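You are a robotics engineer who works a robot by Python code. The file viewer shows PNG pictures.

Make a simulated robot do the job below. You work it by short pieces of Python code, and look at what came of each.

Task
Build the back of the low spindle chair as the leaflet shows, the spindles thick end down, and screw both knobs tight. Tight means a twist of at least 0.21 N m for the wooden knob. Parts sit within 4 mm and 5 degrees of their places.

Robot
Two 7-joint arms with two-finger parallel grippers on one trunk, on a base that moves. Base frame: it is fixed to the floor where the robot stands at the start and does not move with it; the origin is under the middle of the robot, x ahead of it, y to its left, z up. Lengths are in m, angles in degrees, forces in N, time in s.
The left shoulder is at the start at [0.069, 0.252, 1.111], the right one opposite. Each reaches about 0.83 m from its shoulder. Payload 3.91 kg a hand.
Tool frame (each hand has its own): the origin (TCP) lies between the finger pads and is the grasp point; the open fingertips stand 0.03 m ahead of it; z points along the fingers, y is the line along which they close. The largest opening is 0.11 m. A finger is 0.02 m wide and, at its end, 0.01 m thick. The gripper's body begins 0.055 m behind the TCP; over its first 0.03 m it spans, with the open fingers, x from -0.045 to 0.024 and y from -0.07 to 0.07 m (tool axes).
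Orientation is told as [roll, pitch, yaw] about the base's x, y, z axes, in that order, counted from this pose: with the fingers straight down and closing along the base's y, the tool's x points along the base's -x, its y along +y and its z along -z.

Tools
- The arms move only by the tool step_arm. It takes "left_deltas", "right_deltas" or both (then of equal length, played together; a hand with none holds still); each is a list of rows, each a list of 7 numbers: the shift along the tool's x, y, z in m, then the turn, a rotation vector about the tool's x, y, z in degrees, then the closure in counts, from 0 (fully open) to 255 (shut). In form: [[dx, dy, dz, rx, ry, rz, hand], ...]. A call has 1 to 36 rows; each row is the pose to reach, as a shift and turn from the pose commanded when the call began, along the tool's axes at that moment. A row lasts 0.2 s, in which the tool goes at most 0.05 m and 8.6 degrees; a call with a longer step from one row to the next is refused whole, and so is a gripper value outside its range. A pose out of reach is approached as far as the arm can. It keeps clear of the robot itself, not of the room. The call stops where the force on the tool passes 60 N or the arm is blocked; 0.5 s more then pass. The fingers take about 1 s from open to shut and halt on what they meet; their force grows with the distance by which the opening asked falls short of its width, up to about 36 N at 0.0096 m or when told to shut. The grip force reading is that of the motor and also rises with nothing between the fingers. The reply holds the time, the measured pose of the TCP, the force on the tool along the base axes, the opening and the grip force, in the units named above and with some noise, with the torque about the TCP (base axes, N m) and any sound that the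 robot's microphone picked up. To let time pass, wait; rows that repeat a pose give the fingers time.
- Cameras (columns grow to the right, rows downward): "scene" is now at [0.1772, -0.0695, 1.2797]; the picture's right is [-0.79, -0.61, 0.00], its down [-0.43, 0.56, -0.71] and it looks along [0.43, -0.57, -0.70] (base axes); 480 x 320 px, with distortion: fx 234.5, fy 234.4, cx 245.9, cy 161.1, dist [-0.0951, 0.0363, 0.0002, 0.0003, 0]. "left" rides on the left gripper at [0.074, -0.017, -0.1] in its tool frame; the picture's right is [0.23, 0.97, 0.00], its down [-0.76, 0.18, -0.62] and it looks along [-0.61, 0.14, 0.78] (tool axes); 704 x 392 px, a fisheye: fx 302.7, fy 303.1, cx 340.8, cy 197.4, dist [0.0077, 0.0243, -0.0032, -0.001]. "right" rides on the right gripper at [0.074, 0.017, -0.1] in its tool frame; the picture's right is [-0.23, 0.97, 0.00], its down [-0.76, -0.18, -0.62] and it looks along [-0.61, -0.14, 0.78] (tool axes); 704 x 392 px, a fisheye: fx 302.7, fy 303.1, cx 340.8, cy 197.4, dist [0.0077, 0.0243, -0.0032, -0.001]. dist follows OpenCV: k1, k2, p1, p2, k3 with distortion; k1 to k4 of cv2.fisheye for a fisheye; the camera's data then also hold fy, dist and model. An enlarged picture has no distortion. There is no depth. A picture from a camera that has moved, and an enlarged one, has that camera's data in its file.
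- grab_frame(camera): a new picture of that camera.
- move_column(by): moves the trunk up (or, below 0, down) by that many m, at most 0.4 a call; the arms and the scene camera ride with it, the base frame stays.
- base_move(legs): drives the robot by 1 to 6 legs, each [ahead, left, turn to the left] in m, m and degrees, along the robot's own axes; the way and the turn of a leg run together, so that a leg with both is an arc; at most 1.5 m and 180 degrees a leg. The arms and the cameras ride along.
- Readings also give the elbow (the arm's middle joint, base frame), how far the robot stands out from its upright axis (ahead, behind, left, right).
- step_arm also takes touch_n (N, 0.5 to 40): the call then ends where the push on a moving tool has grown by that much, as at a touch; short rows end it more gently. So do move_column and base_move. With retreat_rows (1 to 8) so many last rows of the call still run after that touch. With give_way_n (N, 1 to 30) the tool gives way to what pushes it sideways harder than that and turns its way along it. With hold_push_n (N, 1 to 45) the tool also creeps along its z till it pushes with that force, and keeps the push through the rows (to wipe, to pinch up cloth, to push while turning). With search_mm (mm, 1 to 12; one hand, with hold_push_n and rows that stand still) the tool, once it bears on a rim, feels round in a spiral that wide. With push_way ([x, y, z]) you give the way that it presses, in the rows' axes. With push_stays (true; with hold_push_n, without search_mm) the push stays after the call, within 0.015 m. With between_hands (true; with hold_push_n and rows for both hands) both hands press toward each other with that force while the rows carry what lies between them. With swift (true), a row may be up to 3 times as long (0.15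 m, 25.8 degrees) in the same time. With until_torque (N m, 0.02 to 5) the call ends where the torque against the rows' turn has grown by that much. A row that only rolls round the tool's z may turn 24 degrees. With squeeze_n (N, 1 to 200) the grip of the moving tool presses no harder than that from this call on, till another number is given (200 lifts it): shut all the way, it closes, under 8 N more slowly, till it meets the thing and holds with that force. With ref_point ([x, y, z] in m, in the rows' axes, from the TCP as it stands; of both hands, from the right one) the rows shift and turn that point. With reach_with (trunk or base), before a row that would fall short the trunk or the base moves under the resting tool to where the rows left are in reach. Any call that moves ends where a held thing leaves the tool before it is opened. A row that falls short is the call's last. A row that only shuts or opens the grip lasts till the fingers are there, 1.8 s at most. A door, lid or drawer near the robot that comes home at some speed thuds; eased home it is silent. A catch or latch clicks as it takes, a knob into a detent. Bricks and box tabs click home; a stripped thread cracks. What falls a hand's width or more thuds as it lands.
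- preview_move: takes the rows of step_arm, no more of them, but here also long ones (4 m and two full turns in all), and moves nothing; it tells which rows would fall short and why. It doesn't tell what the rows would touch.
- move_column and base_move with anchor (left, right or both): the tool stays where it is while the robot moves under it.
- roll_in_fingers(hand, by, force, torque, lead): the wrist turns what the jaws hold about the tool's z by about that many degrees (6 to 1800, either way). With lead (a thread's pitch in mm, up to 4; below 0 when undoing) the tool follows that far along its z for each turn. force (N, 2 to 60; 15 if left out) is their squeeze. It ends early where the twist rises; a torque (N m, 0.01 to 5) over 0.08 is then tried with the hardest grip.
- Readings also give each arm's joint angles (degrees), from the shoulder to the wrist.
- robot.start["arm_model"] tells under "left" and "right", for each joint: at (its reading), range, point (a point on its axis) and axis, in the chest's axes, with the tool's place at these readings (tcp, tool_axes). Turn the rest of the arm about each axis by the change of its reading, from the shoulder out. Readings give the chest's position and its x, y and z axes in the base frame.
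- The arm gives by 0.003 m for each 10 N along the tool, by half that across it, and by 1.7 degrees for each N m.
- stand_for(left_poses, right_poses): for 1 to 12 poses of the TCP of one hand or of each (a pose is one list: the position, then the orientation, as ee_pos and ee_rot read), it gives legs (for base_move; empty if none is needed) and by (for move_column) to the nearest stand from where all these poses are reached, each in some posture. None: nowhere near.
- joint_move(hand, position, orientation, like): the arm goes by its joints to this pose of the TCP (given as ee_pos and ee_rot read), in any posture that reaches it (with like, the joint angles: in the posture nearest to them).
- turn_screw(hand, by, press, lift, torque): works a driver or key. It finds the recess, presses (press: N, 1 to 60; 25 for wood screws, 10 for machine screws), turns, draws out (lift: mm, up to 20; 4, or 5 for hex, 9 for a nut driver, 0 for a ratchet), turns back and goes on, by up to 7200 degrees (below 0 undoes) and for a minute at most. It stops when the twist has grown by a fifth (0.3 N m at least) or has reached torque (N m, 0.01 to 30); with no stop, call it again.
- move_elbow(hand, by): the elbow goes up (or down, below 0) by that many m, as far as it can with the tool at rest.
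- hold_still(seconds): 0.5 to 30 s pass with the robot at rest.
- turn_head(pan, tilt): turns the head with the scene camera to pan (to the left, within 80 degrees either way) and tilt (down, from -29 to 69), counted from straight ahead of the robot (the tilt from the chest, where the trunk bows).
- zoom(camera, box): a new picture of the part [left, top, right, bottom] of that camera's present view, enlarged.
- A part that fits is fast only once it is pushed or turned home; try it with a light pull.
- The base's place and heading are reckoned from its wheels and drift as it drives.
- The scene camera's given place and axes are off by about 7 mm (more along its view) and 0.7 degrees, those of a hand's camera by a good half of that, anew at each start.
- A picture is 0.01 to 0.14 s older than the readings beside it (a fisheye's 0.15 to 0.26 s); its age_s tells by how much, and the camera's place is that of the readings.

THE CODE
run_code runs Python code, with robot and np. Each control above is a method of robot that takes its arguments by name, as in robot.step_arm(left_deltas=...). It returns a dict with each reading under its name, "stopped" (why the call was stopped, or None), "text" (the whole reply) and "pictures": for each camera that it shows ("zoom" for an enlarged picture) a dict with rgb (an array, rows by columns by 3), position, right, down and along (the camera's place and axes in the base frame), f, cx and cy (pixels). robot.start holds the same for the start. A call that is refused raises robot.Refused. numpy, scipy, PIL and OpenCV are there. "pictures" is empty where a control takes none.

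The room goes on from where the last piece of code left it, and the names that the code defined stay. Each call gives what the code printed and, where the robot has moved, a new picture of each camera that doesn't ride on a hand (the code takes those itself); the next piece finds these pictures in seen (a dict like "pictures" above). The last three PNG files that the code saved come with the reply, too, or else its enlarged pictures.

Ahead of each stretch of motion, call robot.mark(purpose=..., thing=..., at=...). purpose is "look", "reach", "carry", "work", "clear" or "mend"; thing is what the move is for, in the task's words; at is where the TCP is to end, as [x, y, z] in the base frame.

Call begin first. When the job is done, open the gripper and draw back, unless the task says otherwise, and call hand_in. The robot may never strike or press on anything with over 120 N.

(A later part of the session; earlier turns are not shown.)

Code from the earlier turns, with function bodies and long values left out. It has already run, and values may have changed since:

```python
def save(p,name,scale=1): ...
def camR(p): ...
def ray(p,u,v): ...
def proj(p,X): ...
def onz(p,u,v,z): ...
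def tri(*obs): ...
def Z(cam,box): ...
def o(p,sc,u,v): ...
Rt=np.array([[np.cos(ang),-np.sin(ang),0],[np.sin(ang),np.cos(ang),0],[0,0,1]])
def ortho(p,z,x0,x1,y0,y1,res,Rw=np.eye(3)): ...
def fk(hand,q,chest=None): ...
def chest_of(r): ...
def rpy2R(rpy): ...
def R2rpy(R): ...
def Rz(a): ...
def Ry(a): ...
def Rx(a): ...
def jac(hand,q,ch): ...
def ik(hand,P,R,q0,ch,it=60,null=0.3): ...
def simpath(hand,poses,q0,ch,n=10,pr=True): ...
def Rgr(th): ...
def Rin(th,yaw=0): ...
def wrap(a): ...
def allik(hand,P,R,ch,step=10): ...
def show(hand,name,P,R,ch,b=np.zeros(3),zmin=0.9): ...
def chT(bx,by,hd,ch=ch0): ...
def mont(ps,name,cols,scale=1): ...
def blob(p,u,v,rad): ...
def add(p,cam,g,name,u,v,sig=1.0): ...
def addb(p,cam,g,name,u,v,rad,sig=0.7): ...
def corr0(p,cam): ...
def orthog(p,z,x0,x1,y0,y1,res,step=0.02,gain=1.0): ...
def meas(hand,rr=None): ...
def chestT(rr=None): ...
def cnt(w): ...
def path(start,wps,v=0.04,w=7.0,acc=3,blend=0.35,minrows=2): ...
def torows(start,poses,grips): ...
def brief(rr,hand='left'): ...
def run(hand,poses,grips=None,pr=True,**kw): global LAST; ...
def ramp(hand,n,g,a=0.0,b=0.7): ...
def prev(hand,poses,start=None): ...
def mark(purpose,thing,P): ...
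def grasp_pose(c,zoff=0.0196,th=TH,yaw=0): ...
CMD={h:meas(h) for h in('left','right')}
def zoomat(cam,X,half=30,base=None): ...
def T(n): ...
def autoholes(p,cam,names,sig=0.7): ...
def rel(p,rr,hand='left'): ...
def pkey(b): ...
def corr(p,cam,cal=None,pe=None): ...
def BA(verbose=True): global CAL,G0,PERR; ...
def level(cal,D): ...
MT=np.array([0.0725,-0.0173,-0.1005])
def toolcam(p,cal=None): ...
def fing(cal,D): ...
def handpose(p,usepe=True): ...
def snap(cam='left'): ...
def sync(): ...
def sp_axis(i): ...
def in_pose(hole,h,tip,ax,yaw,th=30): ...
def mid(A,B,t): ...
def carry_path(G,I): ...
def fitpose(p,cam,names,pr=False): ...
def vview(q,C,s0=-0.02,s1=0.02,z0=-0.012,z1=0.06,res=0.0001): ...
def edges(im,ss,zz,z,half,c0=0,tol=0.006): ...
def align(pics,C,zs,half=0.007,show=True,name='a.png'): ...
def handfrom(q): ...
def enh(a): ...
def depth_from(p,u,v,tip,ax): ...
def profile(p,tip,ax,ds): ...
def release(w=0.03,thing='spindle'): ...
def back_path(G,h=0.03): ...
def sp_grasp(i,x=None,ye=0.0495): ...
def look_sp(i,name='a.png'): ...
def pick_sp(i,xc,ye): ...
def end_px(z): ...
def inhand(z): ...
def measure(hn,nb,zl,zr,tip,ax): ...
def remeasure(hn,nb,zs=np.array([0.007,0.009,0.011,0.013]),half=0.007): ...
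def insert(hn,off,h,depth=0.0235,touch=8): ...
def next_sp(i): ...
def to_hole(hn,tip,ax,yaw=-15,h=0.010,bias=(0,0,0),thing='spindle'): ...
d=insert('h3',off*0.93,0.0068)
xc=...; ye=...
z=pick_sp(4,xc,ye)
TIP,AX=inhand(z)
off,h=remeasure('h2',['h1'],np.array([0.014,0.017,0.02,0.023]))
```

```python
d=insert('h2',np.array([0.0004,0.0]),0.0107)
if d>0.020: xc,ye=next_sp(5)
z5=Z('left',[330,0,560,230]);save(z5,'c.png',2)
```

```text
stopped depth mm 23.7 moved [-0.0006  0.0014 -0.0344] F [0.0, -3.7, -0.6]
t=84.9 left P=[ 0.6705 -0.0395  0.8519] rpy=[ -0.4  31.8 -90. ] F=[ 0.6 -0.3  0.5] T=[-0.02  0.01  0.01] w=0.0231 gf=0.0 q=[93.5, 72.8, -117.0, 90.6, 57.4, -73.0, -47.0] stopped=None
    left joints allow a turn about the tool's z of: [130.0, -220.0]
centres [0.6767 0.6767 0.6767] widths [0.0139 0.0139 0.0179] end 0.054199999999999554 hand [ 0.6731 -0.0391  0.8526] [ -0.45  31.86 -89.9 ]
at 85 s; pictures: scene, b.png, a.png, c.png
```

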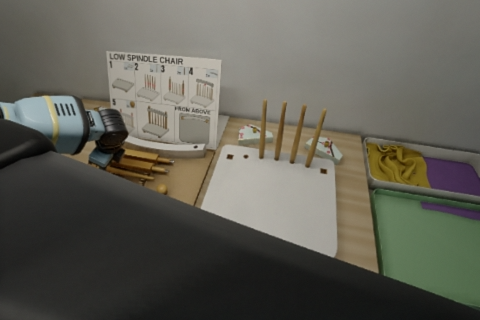

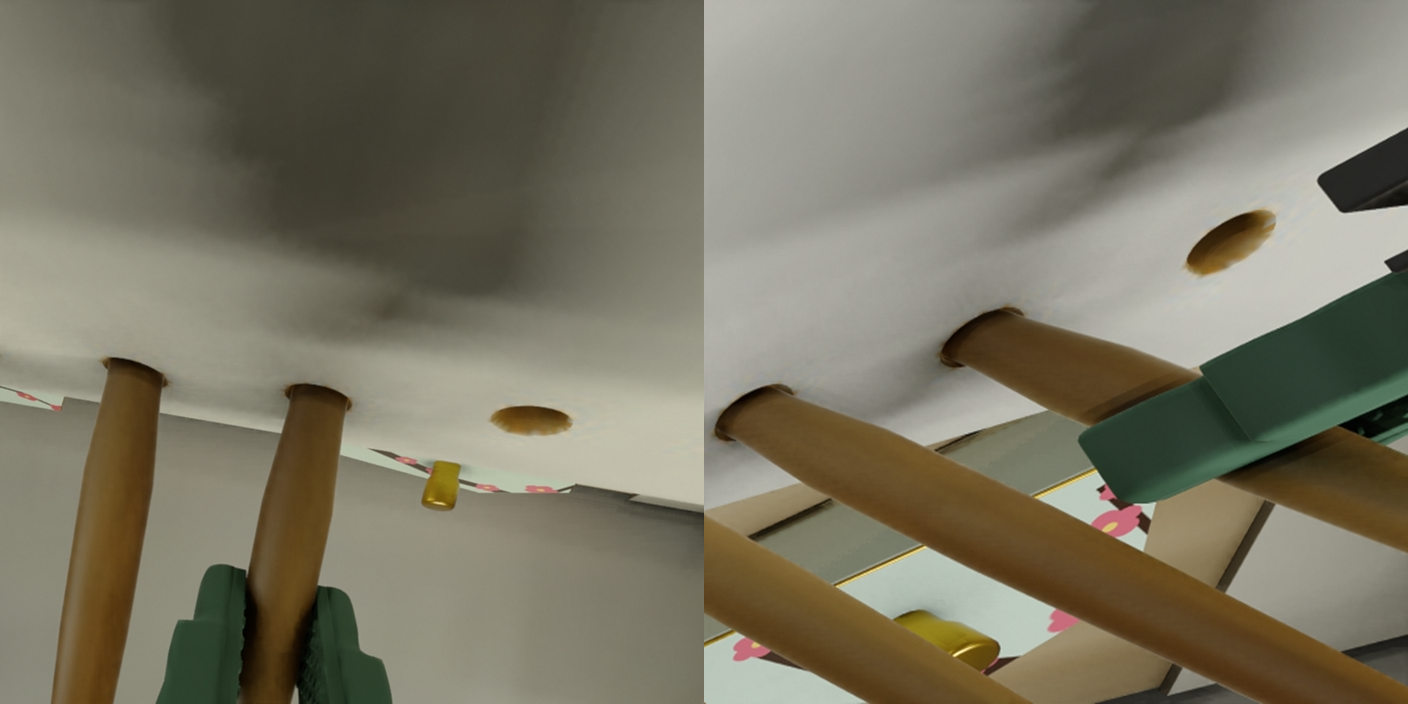

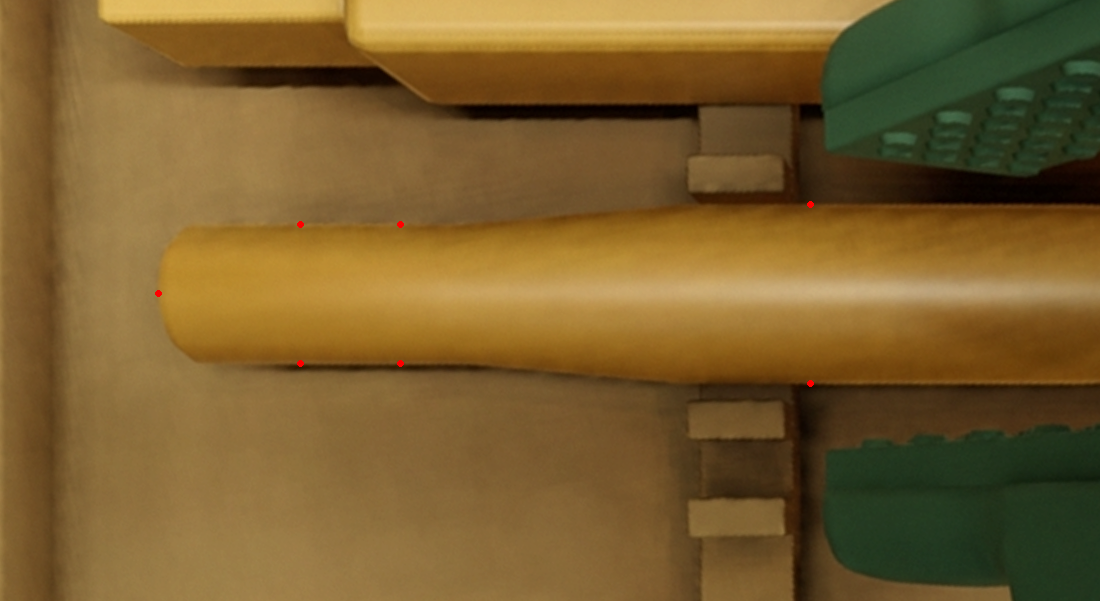

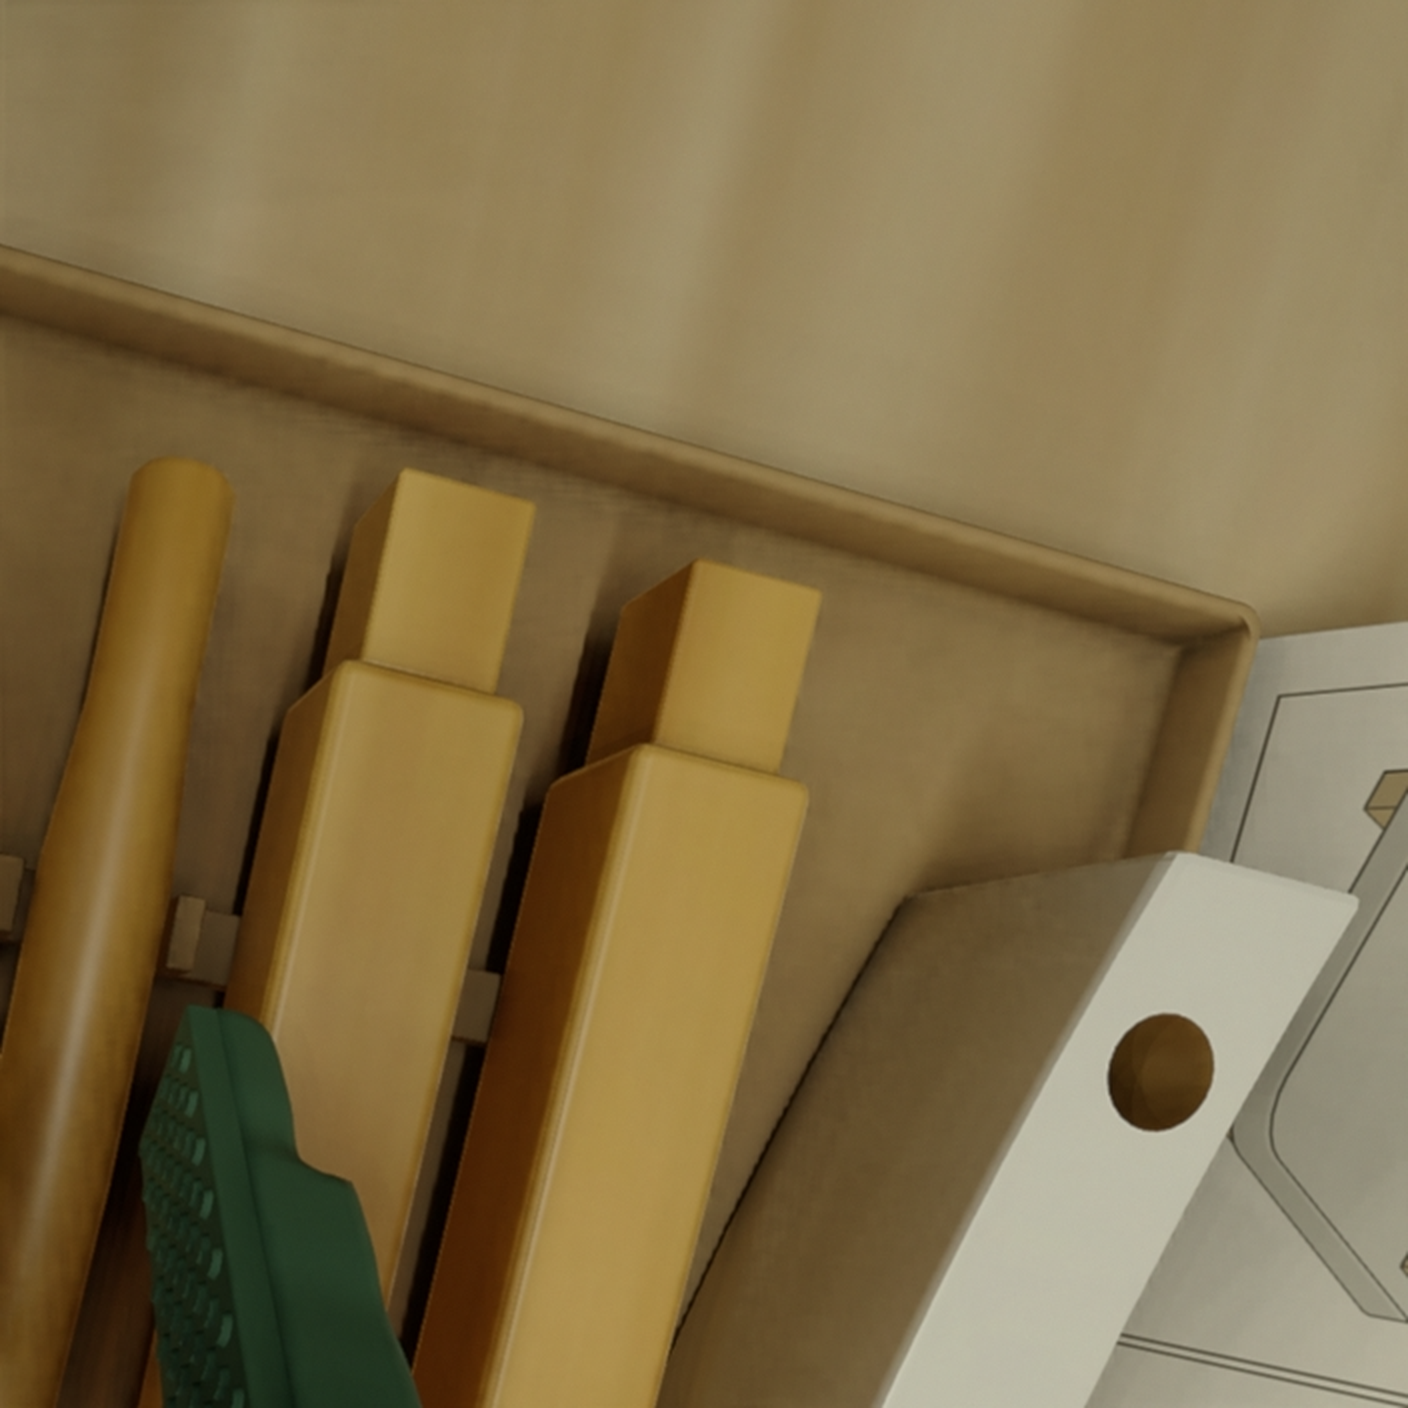

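```python
q=corr(z5,'left')
for nm,uv,zz_ in (('p1 top near',(343,668),0.8177),('p1 top far',(523,712),0.8177),('p1 bot near',(285,718),0.7937),('p1 bot near',(222,1005),0.7937),('p1 top far2',(392,1280),0.8177),('p2 bot near',(548,790),0.7937),('p2 bot near',(415,1370),0.7937),('p2 top near',(636,752),0.8177),('p2 top far',(808,797),0.8177),('p2 top far',(662,1400),0.8177),
  ('ten1',(403,469),0.8147),('ten1',(536,501),0.8147),('ten1 bot',(355,524),0.7967),('ten2',(696,560),0.8147),('ten2',(822,591),0.8147),('ten2 bot',(621,608),0.7967),('rail hole',(1161,1072),0.830),('rail c',(1175,852),0.830),('rail c',(1358,900),0.830),('rail bot',(908,898),0.785)):
    print(nm,Rt.T@onz(q,*o(None,2,*uv)[1:],zz_))
print(Rt.T@q['position'])
```

```text
p1 top near [0.6981 0.0289 0.8177]
p1 top far [0.7214 0.0291 0.8177]
p1 bot near [0.698  0.0291 0.7937]
p1 bot near [ 0.6978 -0.0109  0.7937]
p1 top far2 [ 0.7215 -0.0424  0.8177]
p2 bot near [0.7376 0.0283 0.7937]
p2 bot near [ 0.7382 -0.0573  0.7937]
p2 top near [0.7369 0.0279 0.8177]
p2 top far [0.7607 0.0278 0.8177]
p2 top far [ 0.7619 -0.0514  0.8177]
ten1 [0.7009 0.054  0.8147]
ten1 [0.7181 0.0546 0.8147]
ten1 bot [0.7011 0.0547 0.7967]
ten2 [0.7402 0.053  0.8147]
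ten2 [0.7576 0.0535 0.8147]
ten2 bot [0.7405 0.0533 0.7967]
rail hole [0.8076 0.0022 0.83  ]
rail c [0.801  0.0279 0.83  ]
rail c [0.8275 0.0278 0.83  ]
rail bot [0.8029 0.0283 0.785 ]
[ 0.6559 -0.0275  0.9759]
at 85 s; pictures: none, as the robot has not moved
```

```python
G5=grasp_pose([xc-0.0004,ye-0.105,0.8012],zoff=0.023,th=20);print(G5[0])
A=(G5[0]+[0,0,0.031],G5[1])
ps=path(CMD['left'],[A],v=0.02,w=5,acc=2);ps+=[ps[-1]]*2
mark('reach','spindle',G5[0])
rr=run('left',ps,ramp('left',len(ps),cnt(0.0198),0,0.3))
p=sync();z=Z('left',[280,0,440,220]);print(CMD['left'][0],R2rpy(CMD['left'][1]))
save(orthog(corr(z,'left'),0.802,0.64,0.73,-0.07,0.06,0.0001,step=0.01,gain=1.4),'a.png')
```

```text
[ 0.6763 -0.0629  0.8228]
t=86.2 left P=[ 0.6744 -0.0633  0.8529] rpy=[  0.2  20.2 -90.2] F=[0.5 0.7 0.8] T=[ 0.    0.01 -0.03] w=0.0201 gf=0.1 q=[93.6, 75.4, -113.7, 91.8, 66.2, -67.4, -53.0] stopped=None
    left joints allow a turn about the tool's z of: [120.0, -220.0]
[ 0.6741 -0.0639  0.8539] [  0.1219  20.1572 -90.2582]
at 86 s; pictures: scene, a.png
```

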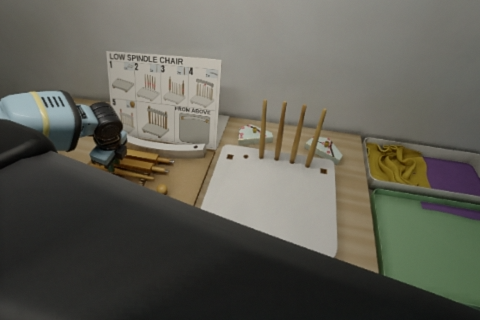

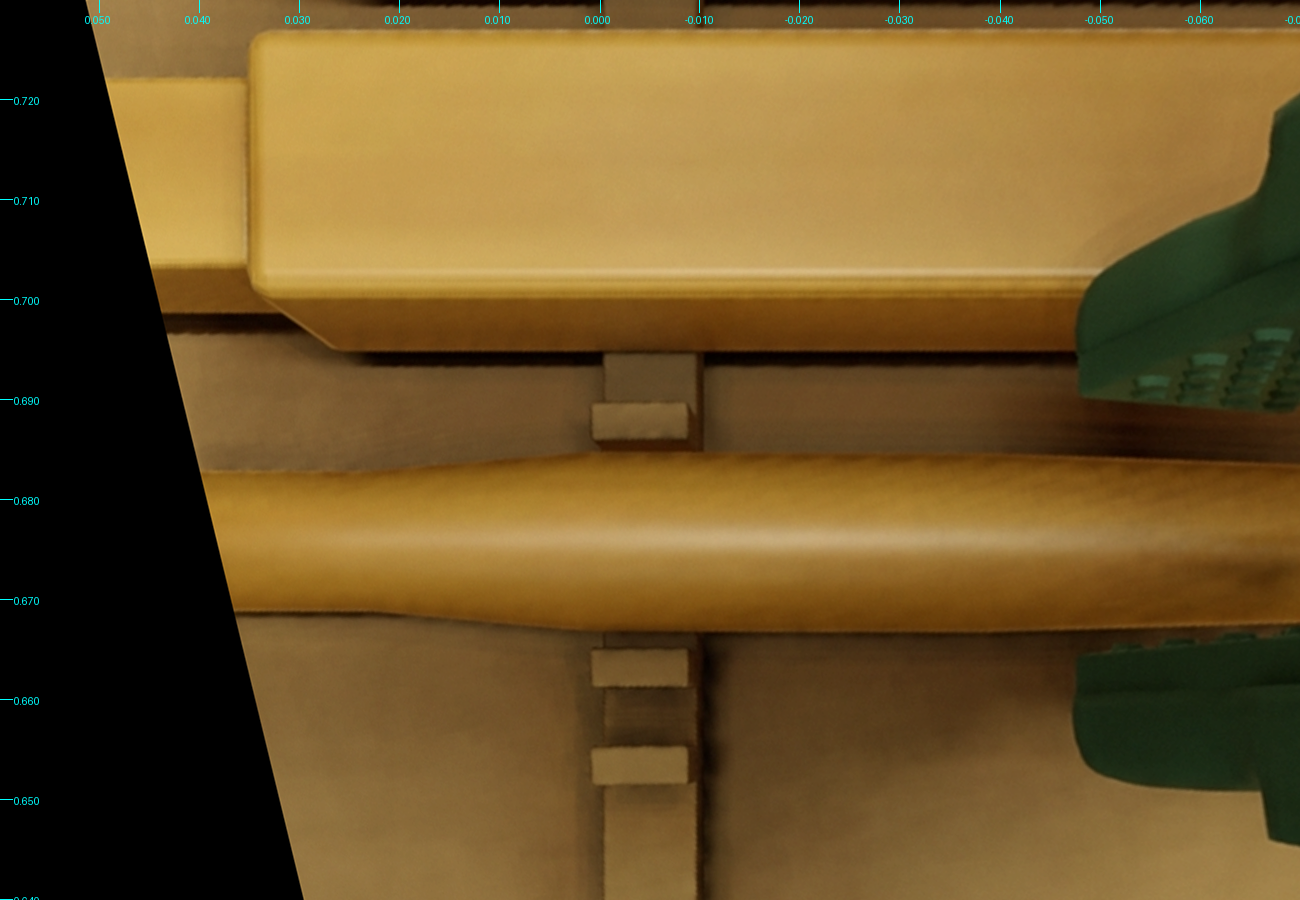

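```python
G5=(np.array([0.6752,-0.0635,0.8228]),G5[1]);P0=CMD['left'][0]
ps=[(np.r_[G5[0][:2],P0[2]-0.004],G5[1])]+[(G5[0]+[0,0,d],G5[1]) for d in (0.02,0.015,0.01,0.005,0)]
rr=run('left',ps,touch_n=6)
if not rr['stopped']:
    rr=run('left',[G5],[255]);p=sync();z=Z('left',[220,0,520,100]);save(z,'b.png',1.5)
    print(CMD['left'][0],R2rpy(CMD['left'][1]))
    save(orthog(corr(z,'left'),0.8039,0.64,0.73,-0.07,0.06,0.0001,step=0.01,gain=1.4),'a.png')
```

```text
t=87.9 left P=[ 0.6762 -0.0642  0.8213] rpy=[  0.3  19.8 -89.6] F=[ 0.5 -0.5 -1. ] T=[ 0.02 -0.01  0.  ] w=0.0201 gf=0.1 q=[92.5, 72.0, -118.0, 87.4, 67.4, -61.8, -51.5] stopped=None
    left joints allow a turn about the tool's z of: [120.0, -220.0]
t=88.4 left P=[ 0.6762 -0.0642  0.8213] rpy=[  0.3  19.8 -89.6] F=[-0.2 -0.2 -0.4] T=[-0.01 -0.03  0.03] w=0.0157 gf=35.9 q=[92.5, 72.0, -118.0, 87.4, 67.4, -61.8, -51.5] stopped=None
    left joints allow a turn about the tool's z of: [120.0, -220.0]
[ 0.6759 -0.0629  0.8214] [  0.1997  19.8989 -89.7017]
at 88 s; pictures: scene, b.png, a.png
```

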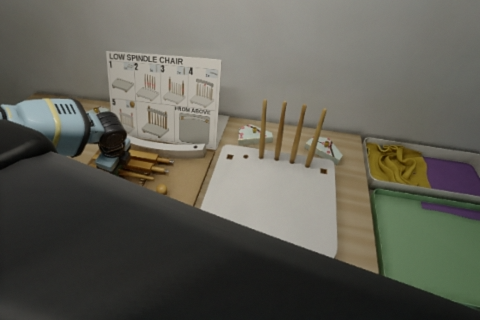

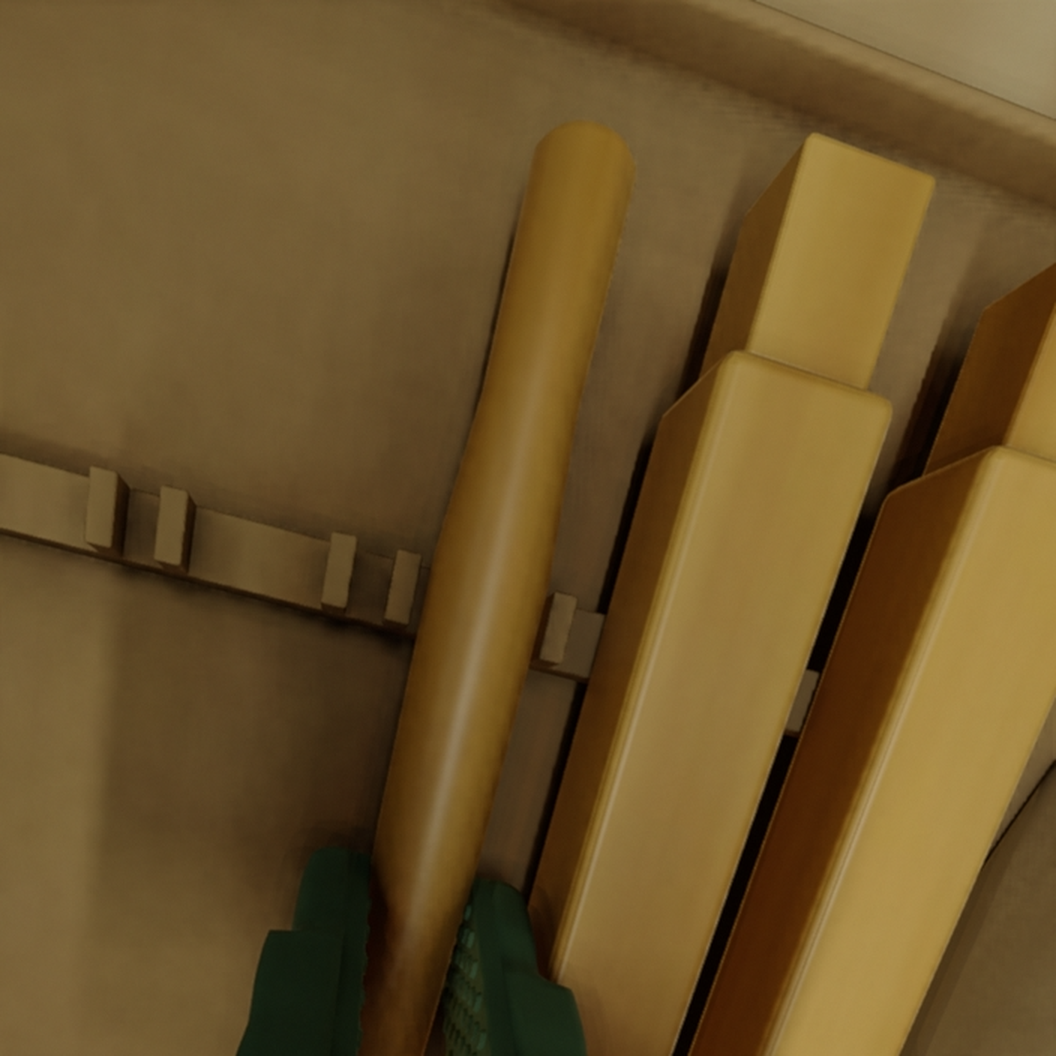

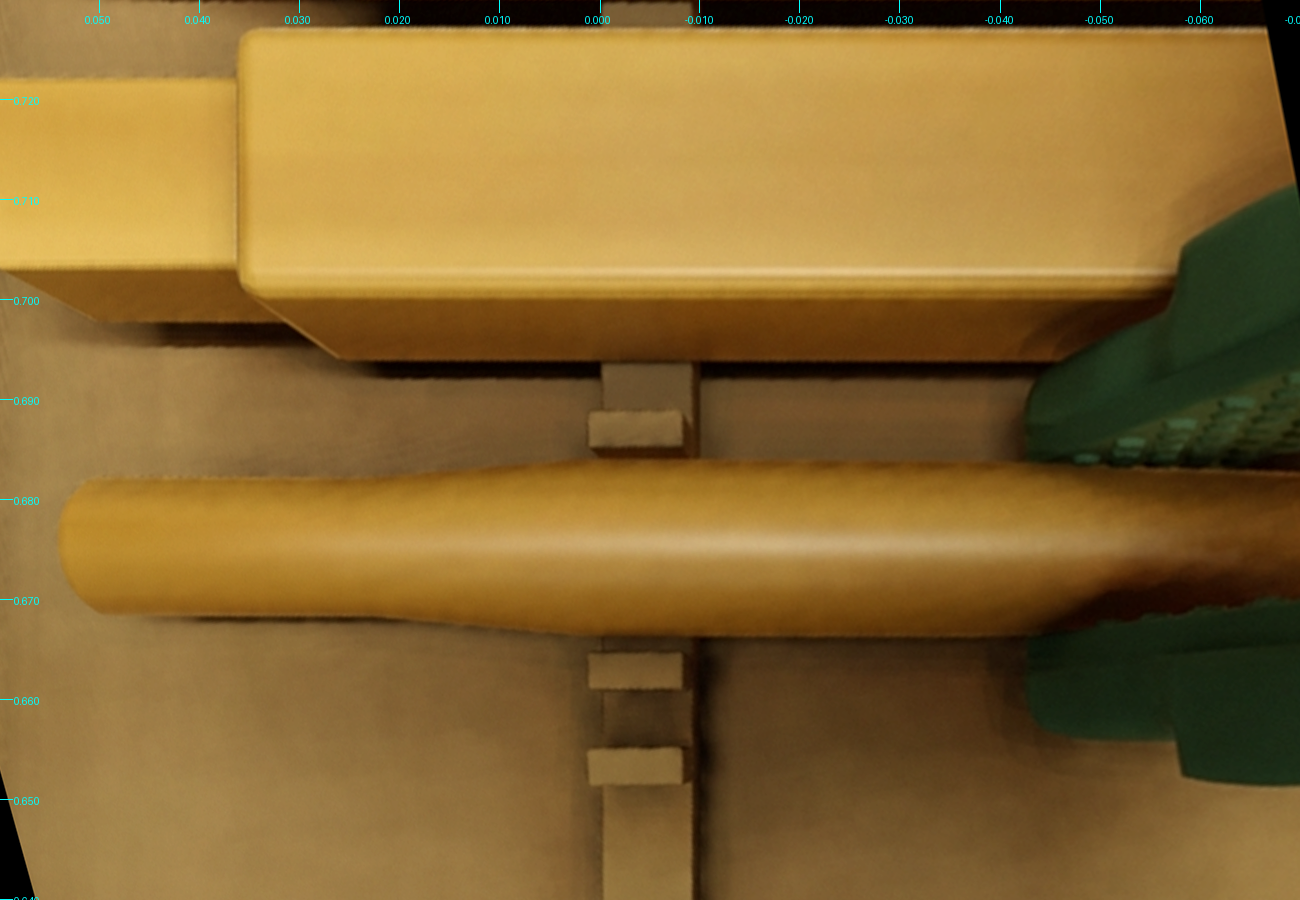

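```python
Pg,Rg=CMD['left'];TIP=Rg.T@(np.array([0.6754,0.0497,0.8039])-Pg);AX=Rg.T@sp_axis(1)[1];print(TIP,AX)
def carry_path(G,I,lift=0.085,via=(0.64,-0.25,1.0)):
    return path(G,[(G[0]+[0,0,lift],G[1]),(np.array(via),mid(G[1],I[1],0.5)),(I[0]+[-0.04,0.02,0.035],I[1]),I],v=0.04,w=7.5,blend=0.45)
I=in_pose(T('h1')+[-0.002,0,0],0.012,TIP,AX,-15);ps=carry_path(CMD['left'],I,via=(0.66,-0.24,1.01));ps+=[ps[-1]]*2;prev('left',ps)
print(min((P+R@TIP)[2] for P,R in ps[4:-4]),R2rpy(I[1]))
for P,R in ps: print(np.round(P+R@TIP,3),np.round(P+R@(TIP-AX*0.24),3),np.round(P+R@MT,3))
```

```text
[ 0.0999 -0.0001  0.0548] [0.9491 0.0041 0.3148]
every row is in reach
0.8761990763044459 [ -0.7432 -71.6478 -14.3184]
[0.675 0.05  0.817] [ 0.675 -0.19   0.81 ] [ 0.658 -0.029  0.954]
[0.675 0.05  0.843] [ 0.675 -0.19   0.837] [ 0.658 -0.029  0.98 ]
[0.674 0.046 0.876] [ 0.677 -0.194  0.873] [ 0.656 -0.031  1.014]
[0.669 0.029 0.892] [ 0.682 -0.211  0.903] [ 0.648 -0.041  1.033]
[0.662 0.003 0.895] [ 0.689 -0.233  0.929] [ 0.635 -0.056  1.04 ]
[ 0.656 -0.025  0.899] [ 0.695 -0.255  0.955] [ 0.623 -0.073  1.046]
[ 0.65  -0.053  0.902] [ 0.699 -0.275  0.981] [ 0.61  -0.09   1.051]
[ 0.646 -0.083  0.906] [ 0.704 -0.293  1.007] [ 0.599 -0.11   1.055]
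[ 0.645 -0.114  0.908] [ 0.708 -0.31   1.031] [ 0.589 -0.131  1.055]
[ 0.647 -0.146  0.908] [ 0.713 -0.326  1.052] [ 0.581 -0.155  1.053]
[ 0.651 -0.179  0.908] [ 0.718 -0.342  1.071] [ 0.576 -0.18   1.048]
[ 0.658 -0.213  0.906] [ 0.723 -0.356  1.087] [ 0.574 -0.207  1.04 ]
[ 0.667 -0.248  0.903] [ 0.729 -0.37   1.1  ] [ 0.574 -0.236  1.03 ]
[ 0.679 -0.283  0.898] [ 0.734 -0.384  1.109] [ 0.577 -0.267  1.019]
[ 0.694 -0.319  0.894] [ 0.74  -0.398  1.116] [ 0.582 -0.3    1.005]
[ 0.709 -0.355  0.89 ] [ 0.745 -0.411  1.121] [ 0.589 -0.333  0.992]
[ 0.725 -0.39   0.888] [ 0.748 -0.424  1.125] [ 0.597 -0.368  0.98 ]
[ 0.741 -0.425  0.887] [ 0.75  -0.437  1.127] [ 0.607 -0.404  0.968]
[ 0.763 -0.45   0.876] [ 0.764 -0.45   1.116] [ 0.625 -0.43   0.951]
[ 0.781 -0.459  0.861] [ 0.781 -0.459  1.101] [ 0.643 -0.44   0.935]
[ 0.791 -0.464  0.852] [ 0.791 -0.464  1.092] [ 0.652 -0.444  0.927]
[ 0.791 -0.464  0.852] [ 0.791 -0.464  1.092] [ 0.652 -0.444  0.927]
[ 0.791 -0.464  0.852] [ 0.791 -0.464  1.092] [ 0.652 -0.444  0.927]
at 88 s; pictures: scene
```

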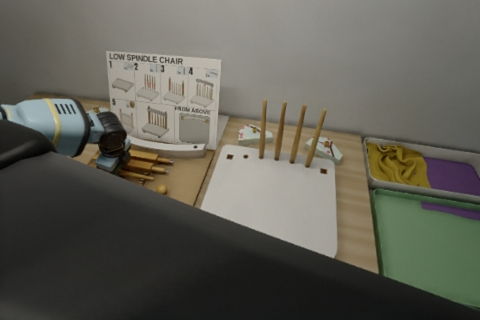

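```python
mark('carry','spindle',I[0]-[0,0,0.036])
rr=run('left',ps);p=sync();P,R=CMD['left'];print('tip',P+R@TIP-T('h1'),'axis',R@AX)
def remeasure(hn,nb,zs,half=0.007,box=(220,0,520,100),nbr=None,rh=20):
    zl=Z('left',box);zr=zoomat('right',T(hn)+[0,0,0.012],rh);mont([zl,zr],'b.png',2)
    ql=fitpose(zl,'left',nb,True);qr=fitpose(zr,'right',nbr or nb,True)
    P,R=handfrom(ql);e=P+R@TIP-T(hn);print('left only',e,R@AX)
    off=align([ql,qr],T(hn),zs,half);print('off mm',off*1000);return off,e[2]
off,h=remeasure('h1',['pL'],np.array([0.014,0.017,0.02,0.023]),box=(200,0,580,50))
```

```text
t=93.1 left P=[ 0.7706 -0.4599  0.9641] rpy=[ -1.1 -71.4 -14.1] F=[ 0.   0.  -0.4] T=[-0.03  0.05  0.02] w=0.0157 gf=35.7 q=[80.6, 50.1, -101.0, 115.6, -15.3, -62.2, 101.9] stopped=None
    left joints allow a turn about the tool's z of: [310.0, -180.0]
tip [-0.0016 -0.0031  0.0101] axis [-0.0047 -0.0018 -0.9999]
left pL [  1.3 -11.3] 7650
  pe [0.4 1.  0.8] [-0.12 -0.01  0.08] res [0.  0.1]
right pL [ 0.8 -8.4] 5312
  pe [0.  0.2 0. ] [-0.07 -0.01  0.11] res [0. 0.]
left only [-0.0009 -0.0023  0.0114] [-0.0025 -0.0008 -0.9999]
  centre mm [2.4 2.4 2.4 2.3] width [13.5 13.5 12.9 13.2] e [-0.1195 -0.9928]
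  centre mm [1.5 1.5 1.5 1.5] width [13.6 13.6 13.6 13.7] e [ 0.787  -0.6169]
off mm [-0.0259 -2.4646]
at 93 s; pictures: scene, b.png, a.png
```

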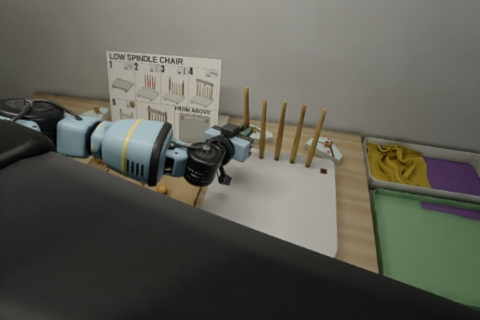

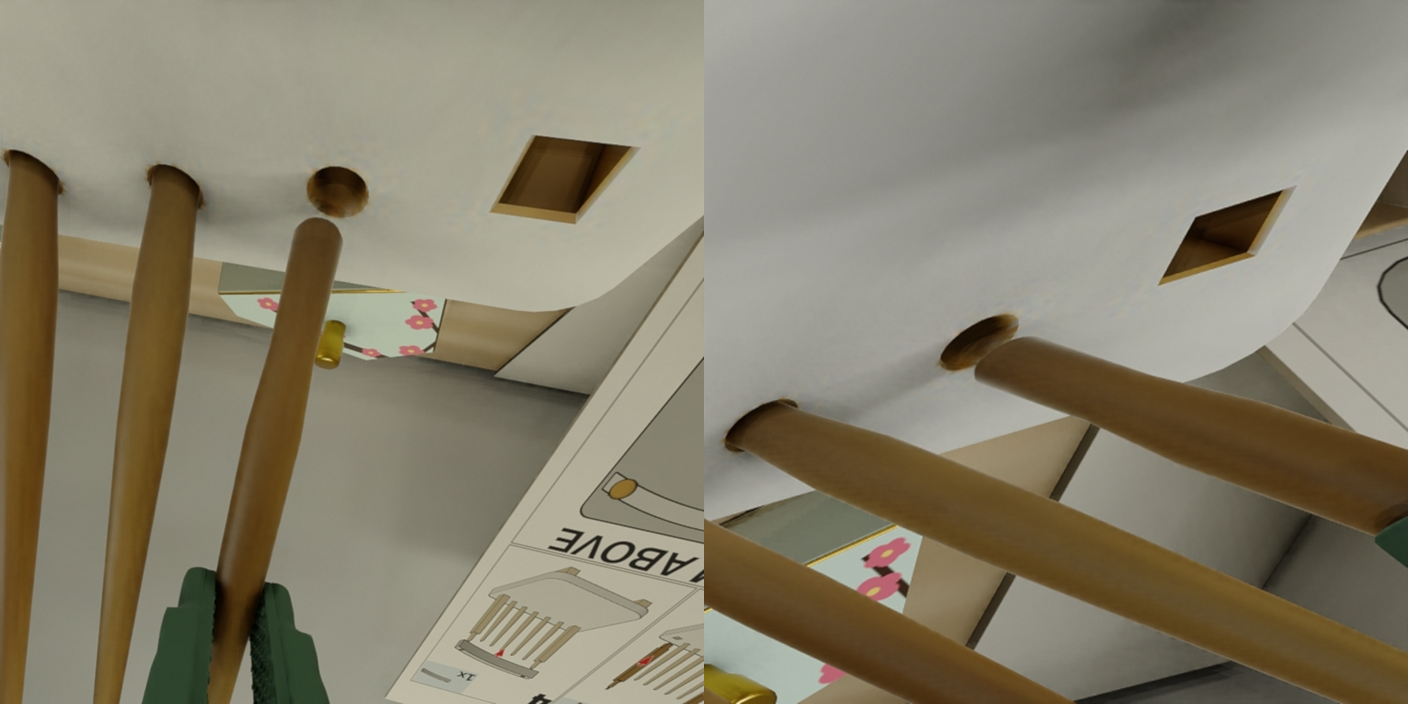

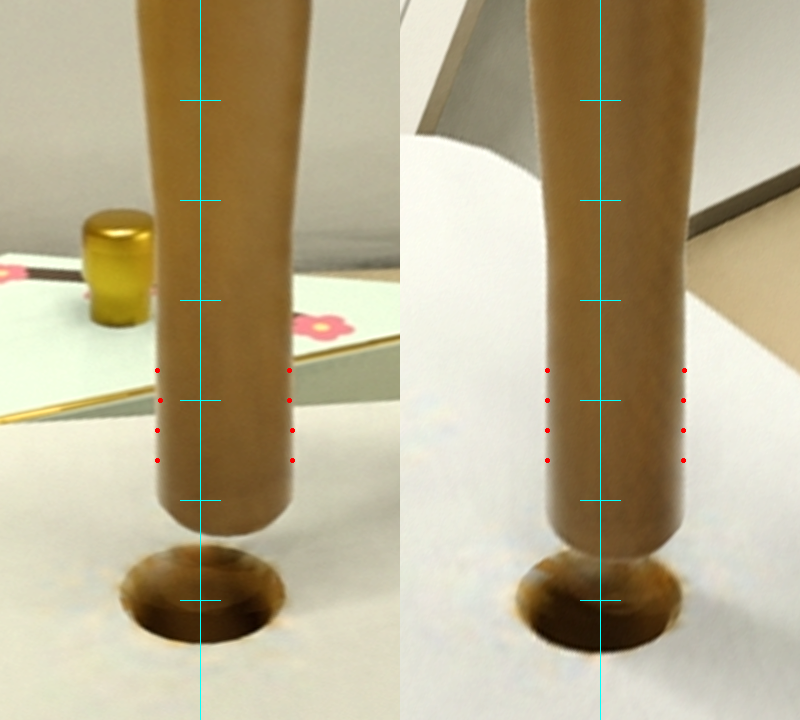

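```python
def hand_pts(w=0.03):
    pts=[]
    for x in np.linspace(-0.045,0.024,4):
        for y in np.linspace(-0.075,0.075,16):
            for z_ in (-0.055,-0.085,-0.11): pts.append((x,y,z_))
    for sy in(-1,1):
        for z_ in np.linspace(-0.055,0.03,9):
            for x in(-0.01,0.01): pts+= [(x,sy*(w/2+(0.0145 if z_<0.002 else 0.0105)),z_)]
    for x in(0.055,0.10):
        for y in(-0.045,0.01):
            for z_ in(-0.085,-0.135): pts.append((x,y,z_))
    return np.array(pts)
STAND={n:(0.009,1.058) for n in ('h1','h2','h3','h4','h5')}
def clearance(ps,extra=None,w=0.03,skip=()):
    H=hand_pts(w) if extra is None else np.vstack([hand_pts(w),extra]);out=[]
    for P,R in ps:
        X=H@R.T+P;m=9
        for n,(r_,top) in STAND.items():
            if n in skip: continue
            c=T(n);d=np.hypot(X[:,0]-c[0],X[:,1]-c[1])-r_;d=np.hypot(np.maximum(d,0),np.maximum(X[:,2]-top,0));m=min(m,d.min())
        out.append(m)
    return np.round(np.array(out)*1000).astype(int)
def post_grasp(x,ye=0.054): return grasp_pose([x,ye-0.09,0.8057],zoff=0.020,th=30)
d=insert('h1',np.array([0.0002,-0.0021]),0.0102)
if d>0.020:
    release()
    G=post_grasp(0.710);ps=back_path(G,0.034);ps+=[ps[-1]]*2;print(clearance(ps));mark('reach','post',G[0])
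    rr=run('left',ps,ramp('left',len(ps),cnt(0.030)))
    p=sync();z=Z('left',[220,0,520,100]);print(CMD['left'][0],R2rpy(CMD['left'][1]))
    save(orthog(corr(z,'left'),0.8177,0.68,0.78,-0.07,0.07,0.0001,step=0.01,gain=1.4),'a.png')
```

```text
not stopped depth mm 22.9 moved [ 0.0005  0.0026 -0.0331] F [-1.6, -0.5, 6.0]
[ 16  28  53  69  81  97 114 133 154 174 195 206 217 229 239 249 261 275 290 304 312 315 315 315]
t=102.0 left P=[ 0.7059 -0.0452  0.855 ] rpy=[ -0.1  30.1 -89.9] F=[0.1 1.3 0.7] T=[-0.   -0.02 -0.01] w=0.0298 gf=0.1 q=[97.7, 67.5, -121.1, 83.2, 63.4, -69.8, -50.5] stopped=None
    left joints allow a turn about the tool's z of: [120.0, -220.0]
[ 0.7087 -0.0445  0.8537] [ -0.1468  30.0594 -89.9182]
at 102 s; pictures: scene, b.png, a.png
```

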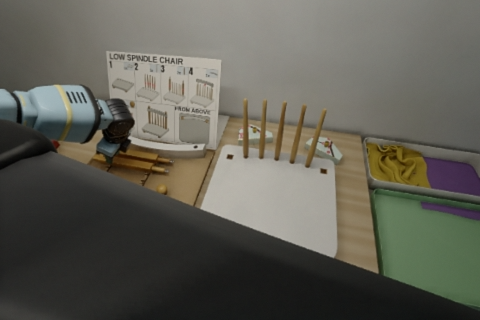

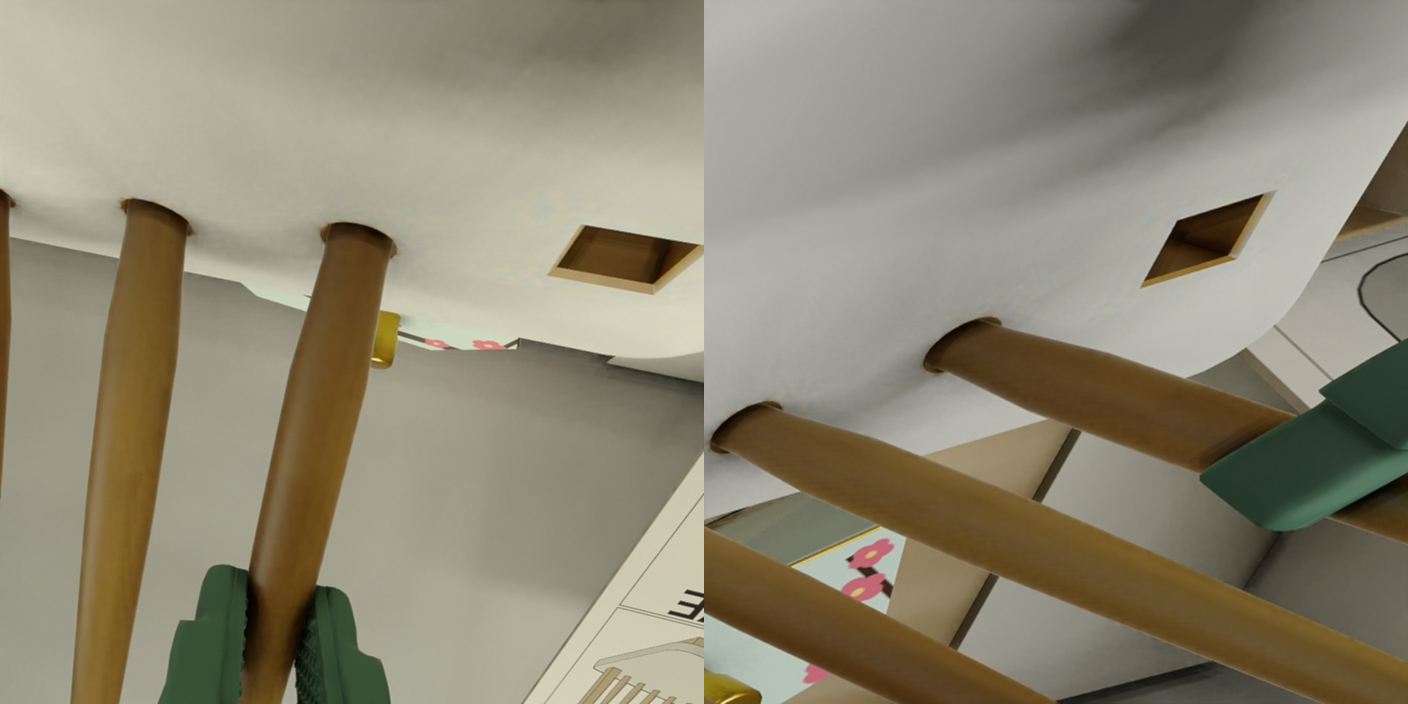

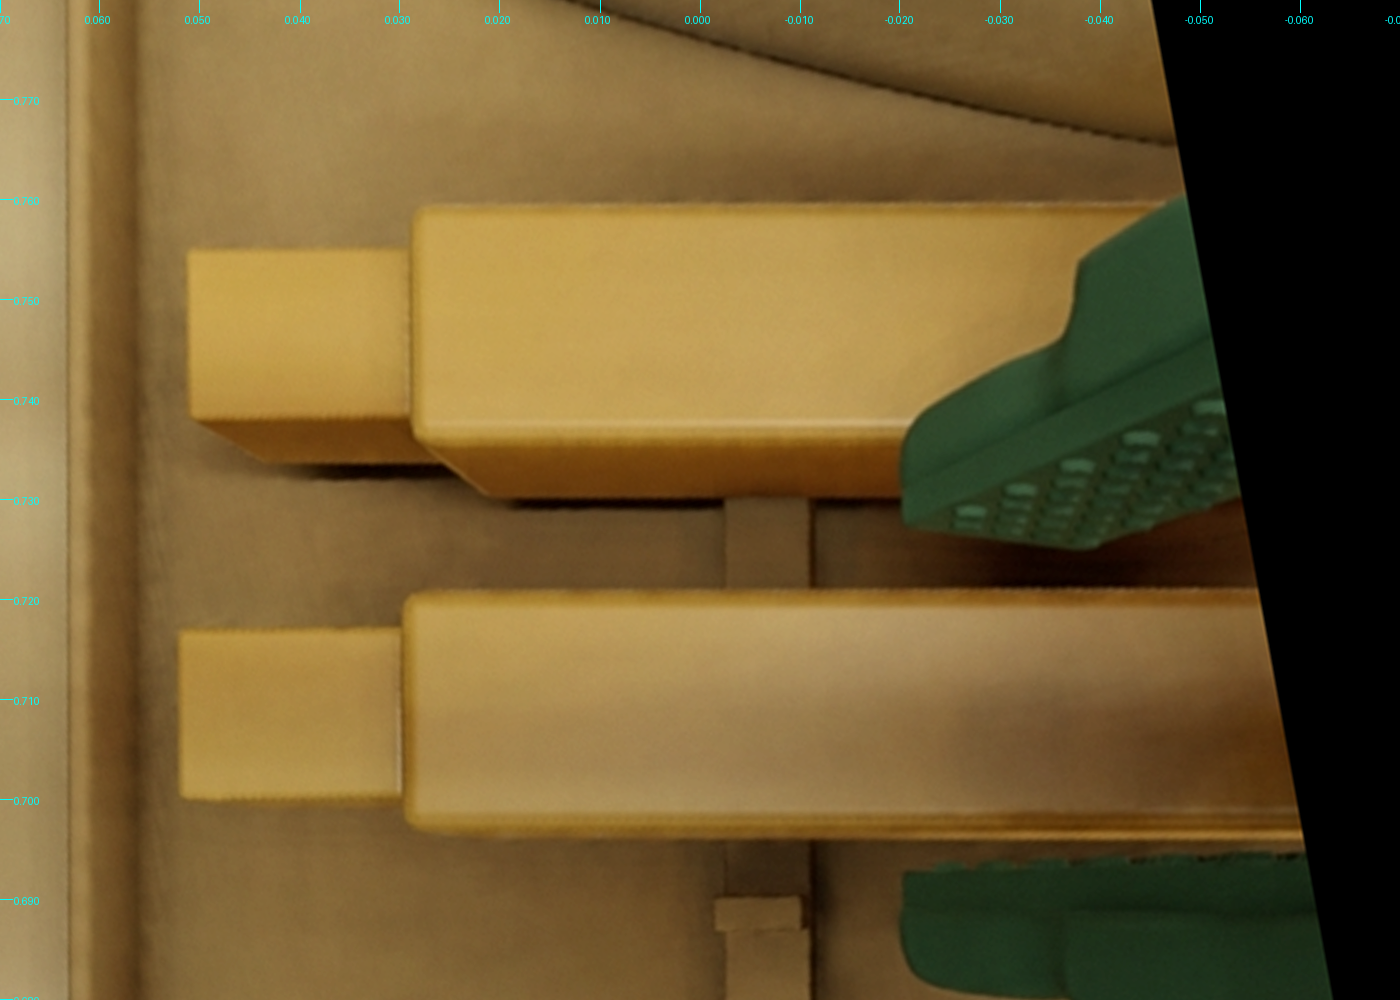

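```python
def pick_post(x,ye=0.0535,zoff=0.0208):
    G=grasp_pose([x,ye-0.09,0.8057],zoff=zoff,th=30);P0=CMD['left'][0]
    ps=[(np.r_[G[0][:2],P0[2]-0.005],G[1])]+[(G[0]+[0,0,d],G[1]) for d in (0.02,0.015,0.01,0.005,0)]
    rr=run('left',ps,touch_n=6)
    if rr['stopped']: return None
    rr=run('left',[G],[255]);p=sync();z=Z('left',[220,0,520,100]);print(CMD['left'][0],R2rpy(CMD['left'][1]))
    save(orthog(corr(z,'left'),0.8147,x-0.04,x+0.05,-0.06,0.07,0.0001,step=0.01,gain=1.4),'a.png');return z
z=pick_post(0.7077)
```

```text
t=103.2 left P=[ 0.7064 -0.0482  0.8474] rpy=[ -0.   30.1 -89.9] F=[ 0.5 -0.6  1.4] T=[ 0.01 -0.05 -0.06] w=0.0298 gf=0.5 q=[96.6, 67.0, -120.9, 82.9, 63.1, -69.3, -49.7] stopped=stopped in row 3 (left hand): the force on the tool changed by as much as was asked; the commanded pose now lies on the row's line, as far along as the tool got
    left joints allow a turn about the tool's z of: [120.0, -220.0] | stopped in row 3 (left hand): the force on the tool changed by as much as was asked; the commanded pose now lies on the row's line, as far along as the tool got
at 103 s; pictures: scene
```

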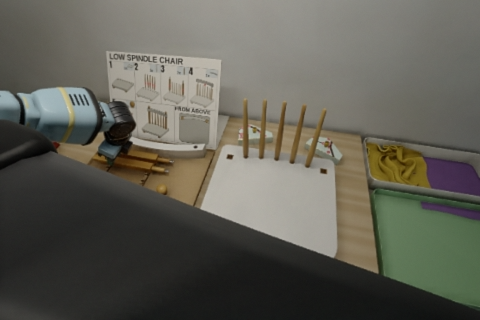

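```python
p=sync();z=Z('left',[280,60,440,220]);print(CMD['left'][0],R2rpy(CMD['left'][1]))
save(z,'b.png',1.5)
z=Z('left',[280,0,440,220]);save(orthog(corr(z,'left'),0.8177,0.68,0.77,-0.07,0.06,0.0001,step=0.01,gain=1.4),'a.png')
```

```text
[ 0.7073 -0.0479  0.8469] [ -0.1015  30.006  -89.8626]
at 103 s; pictures: b.png, a.png
```

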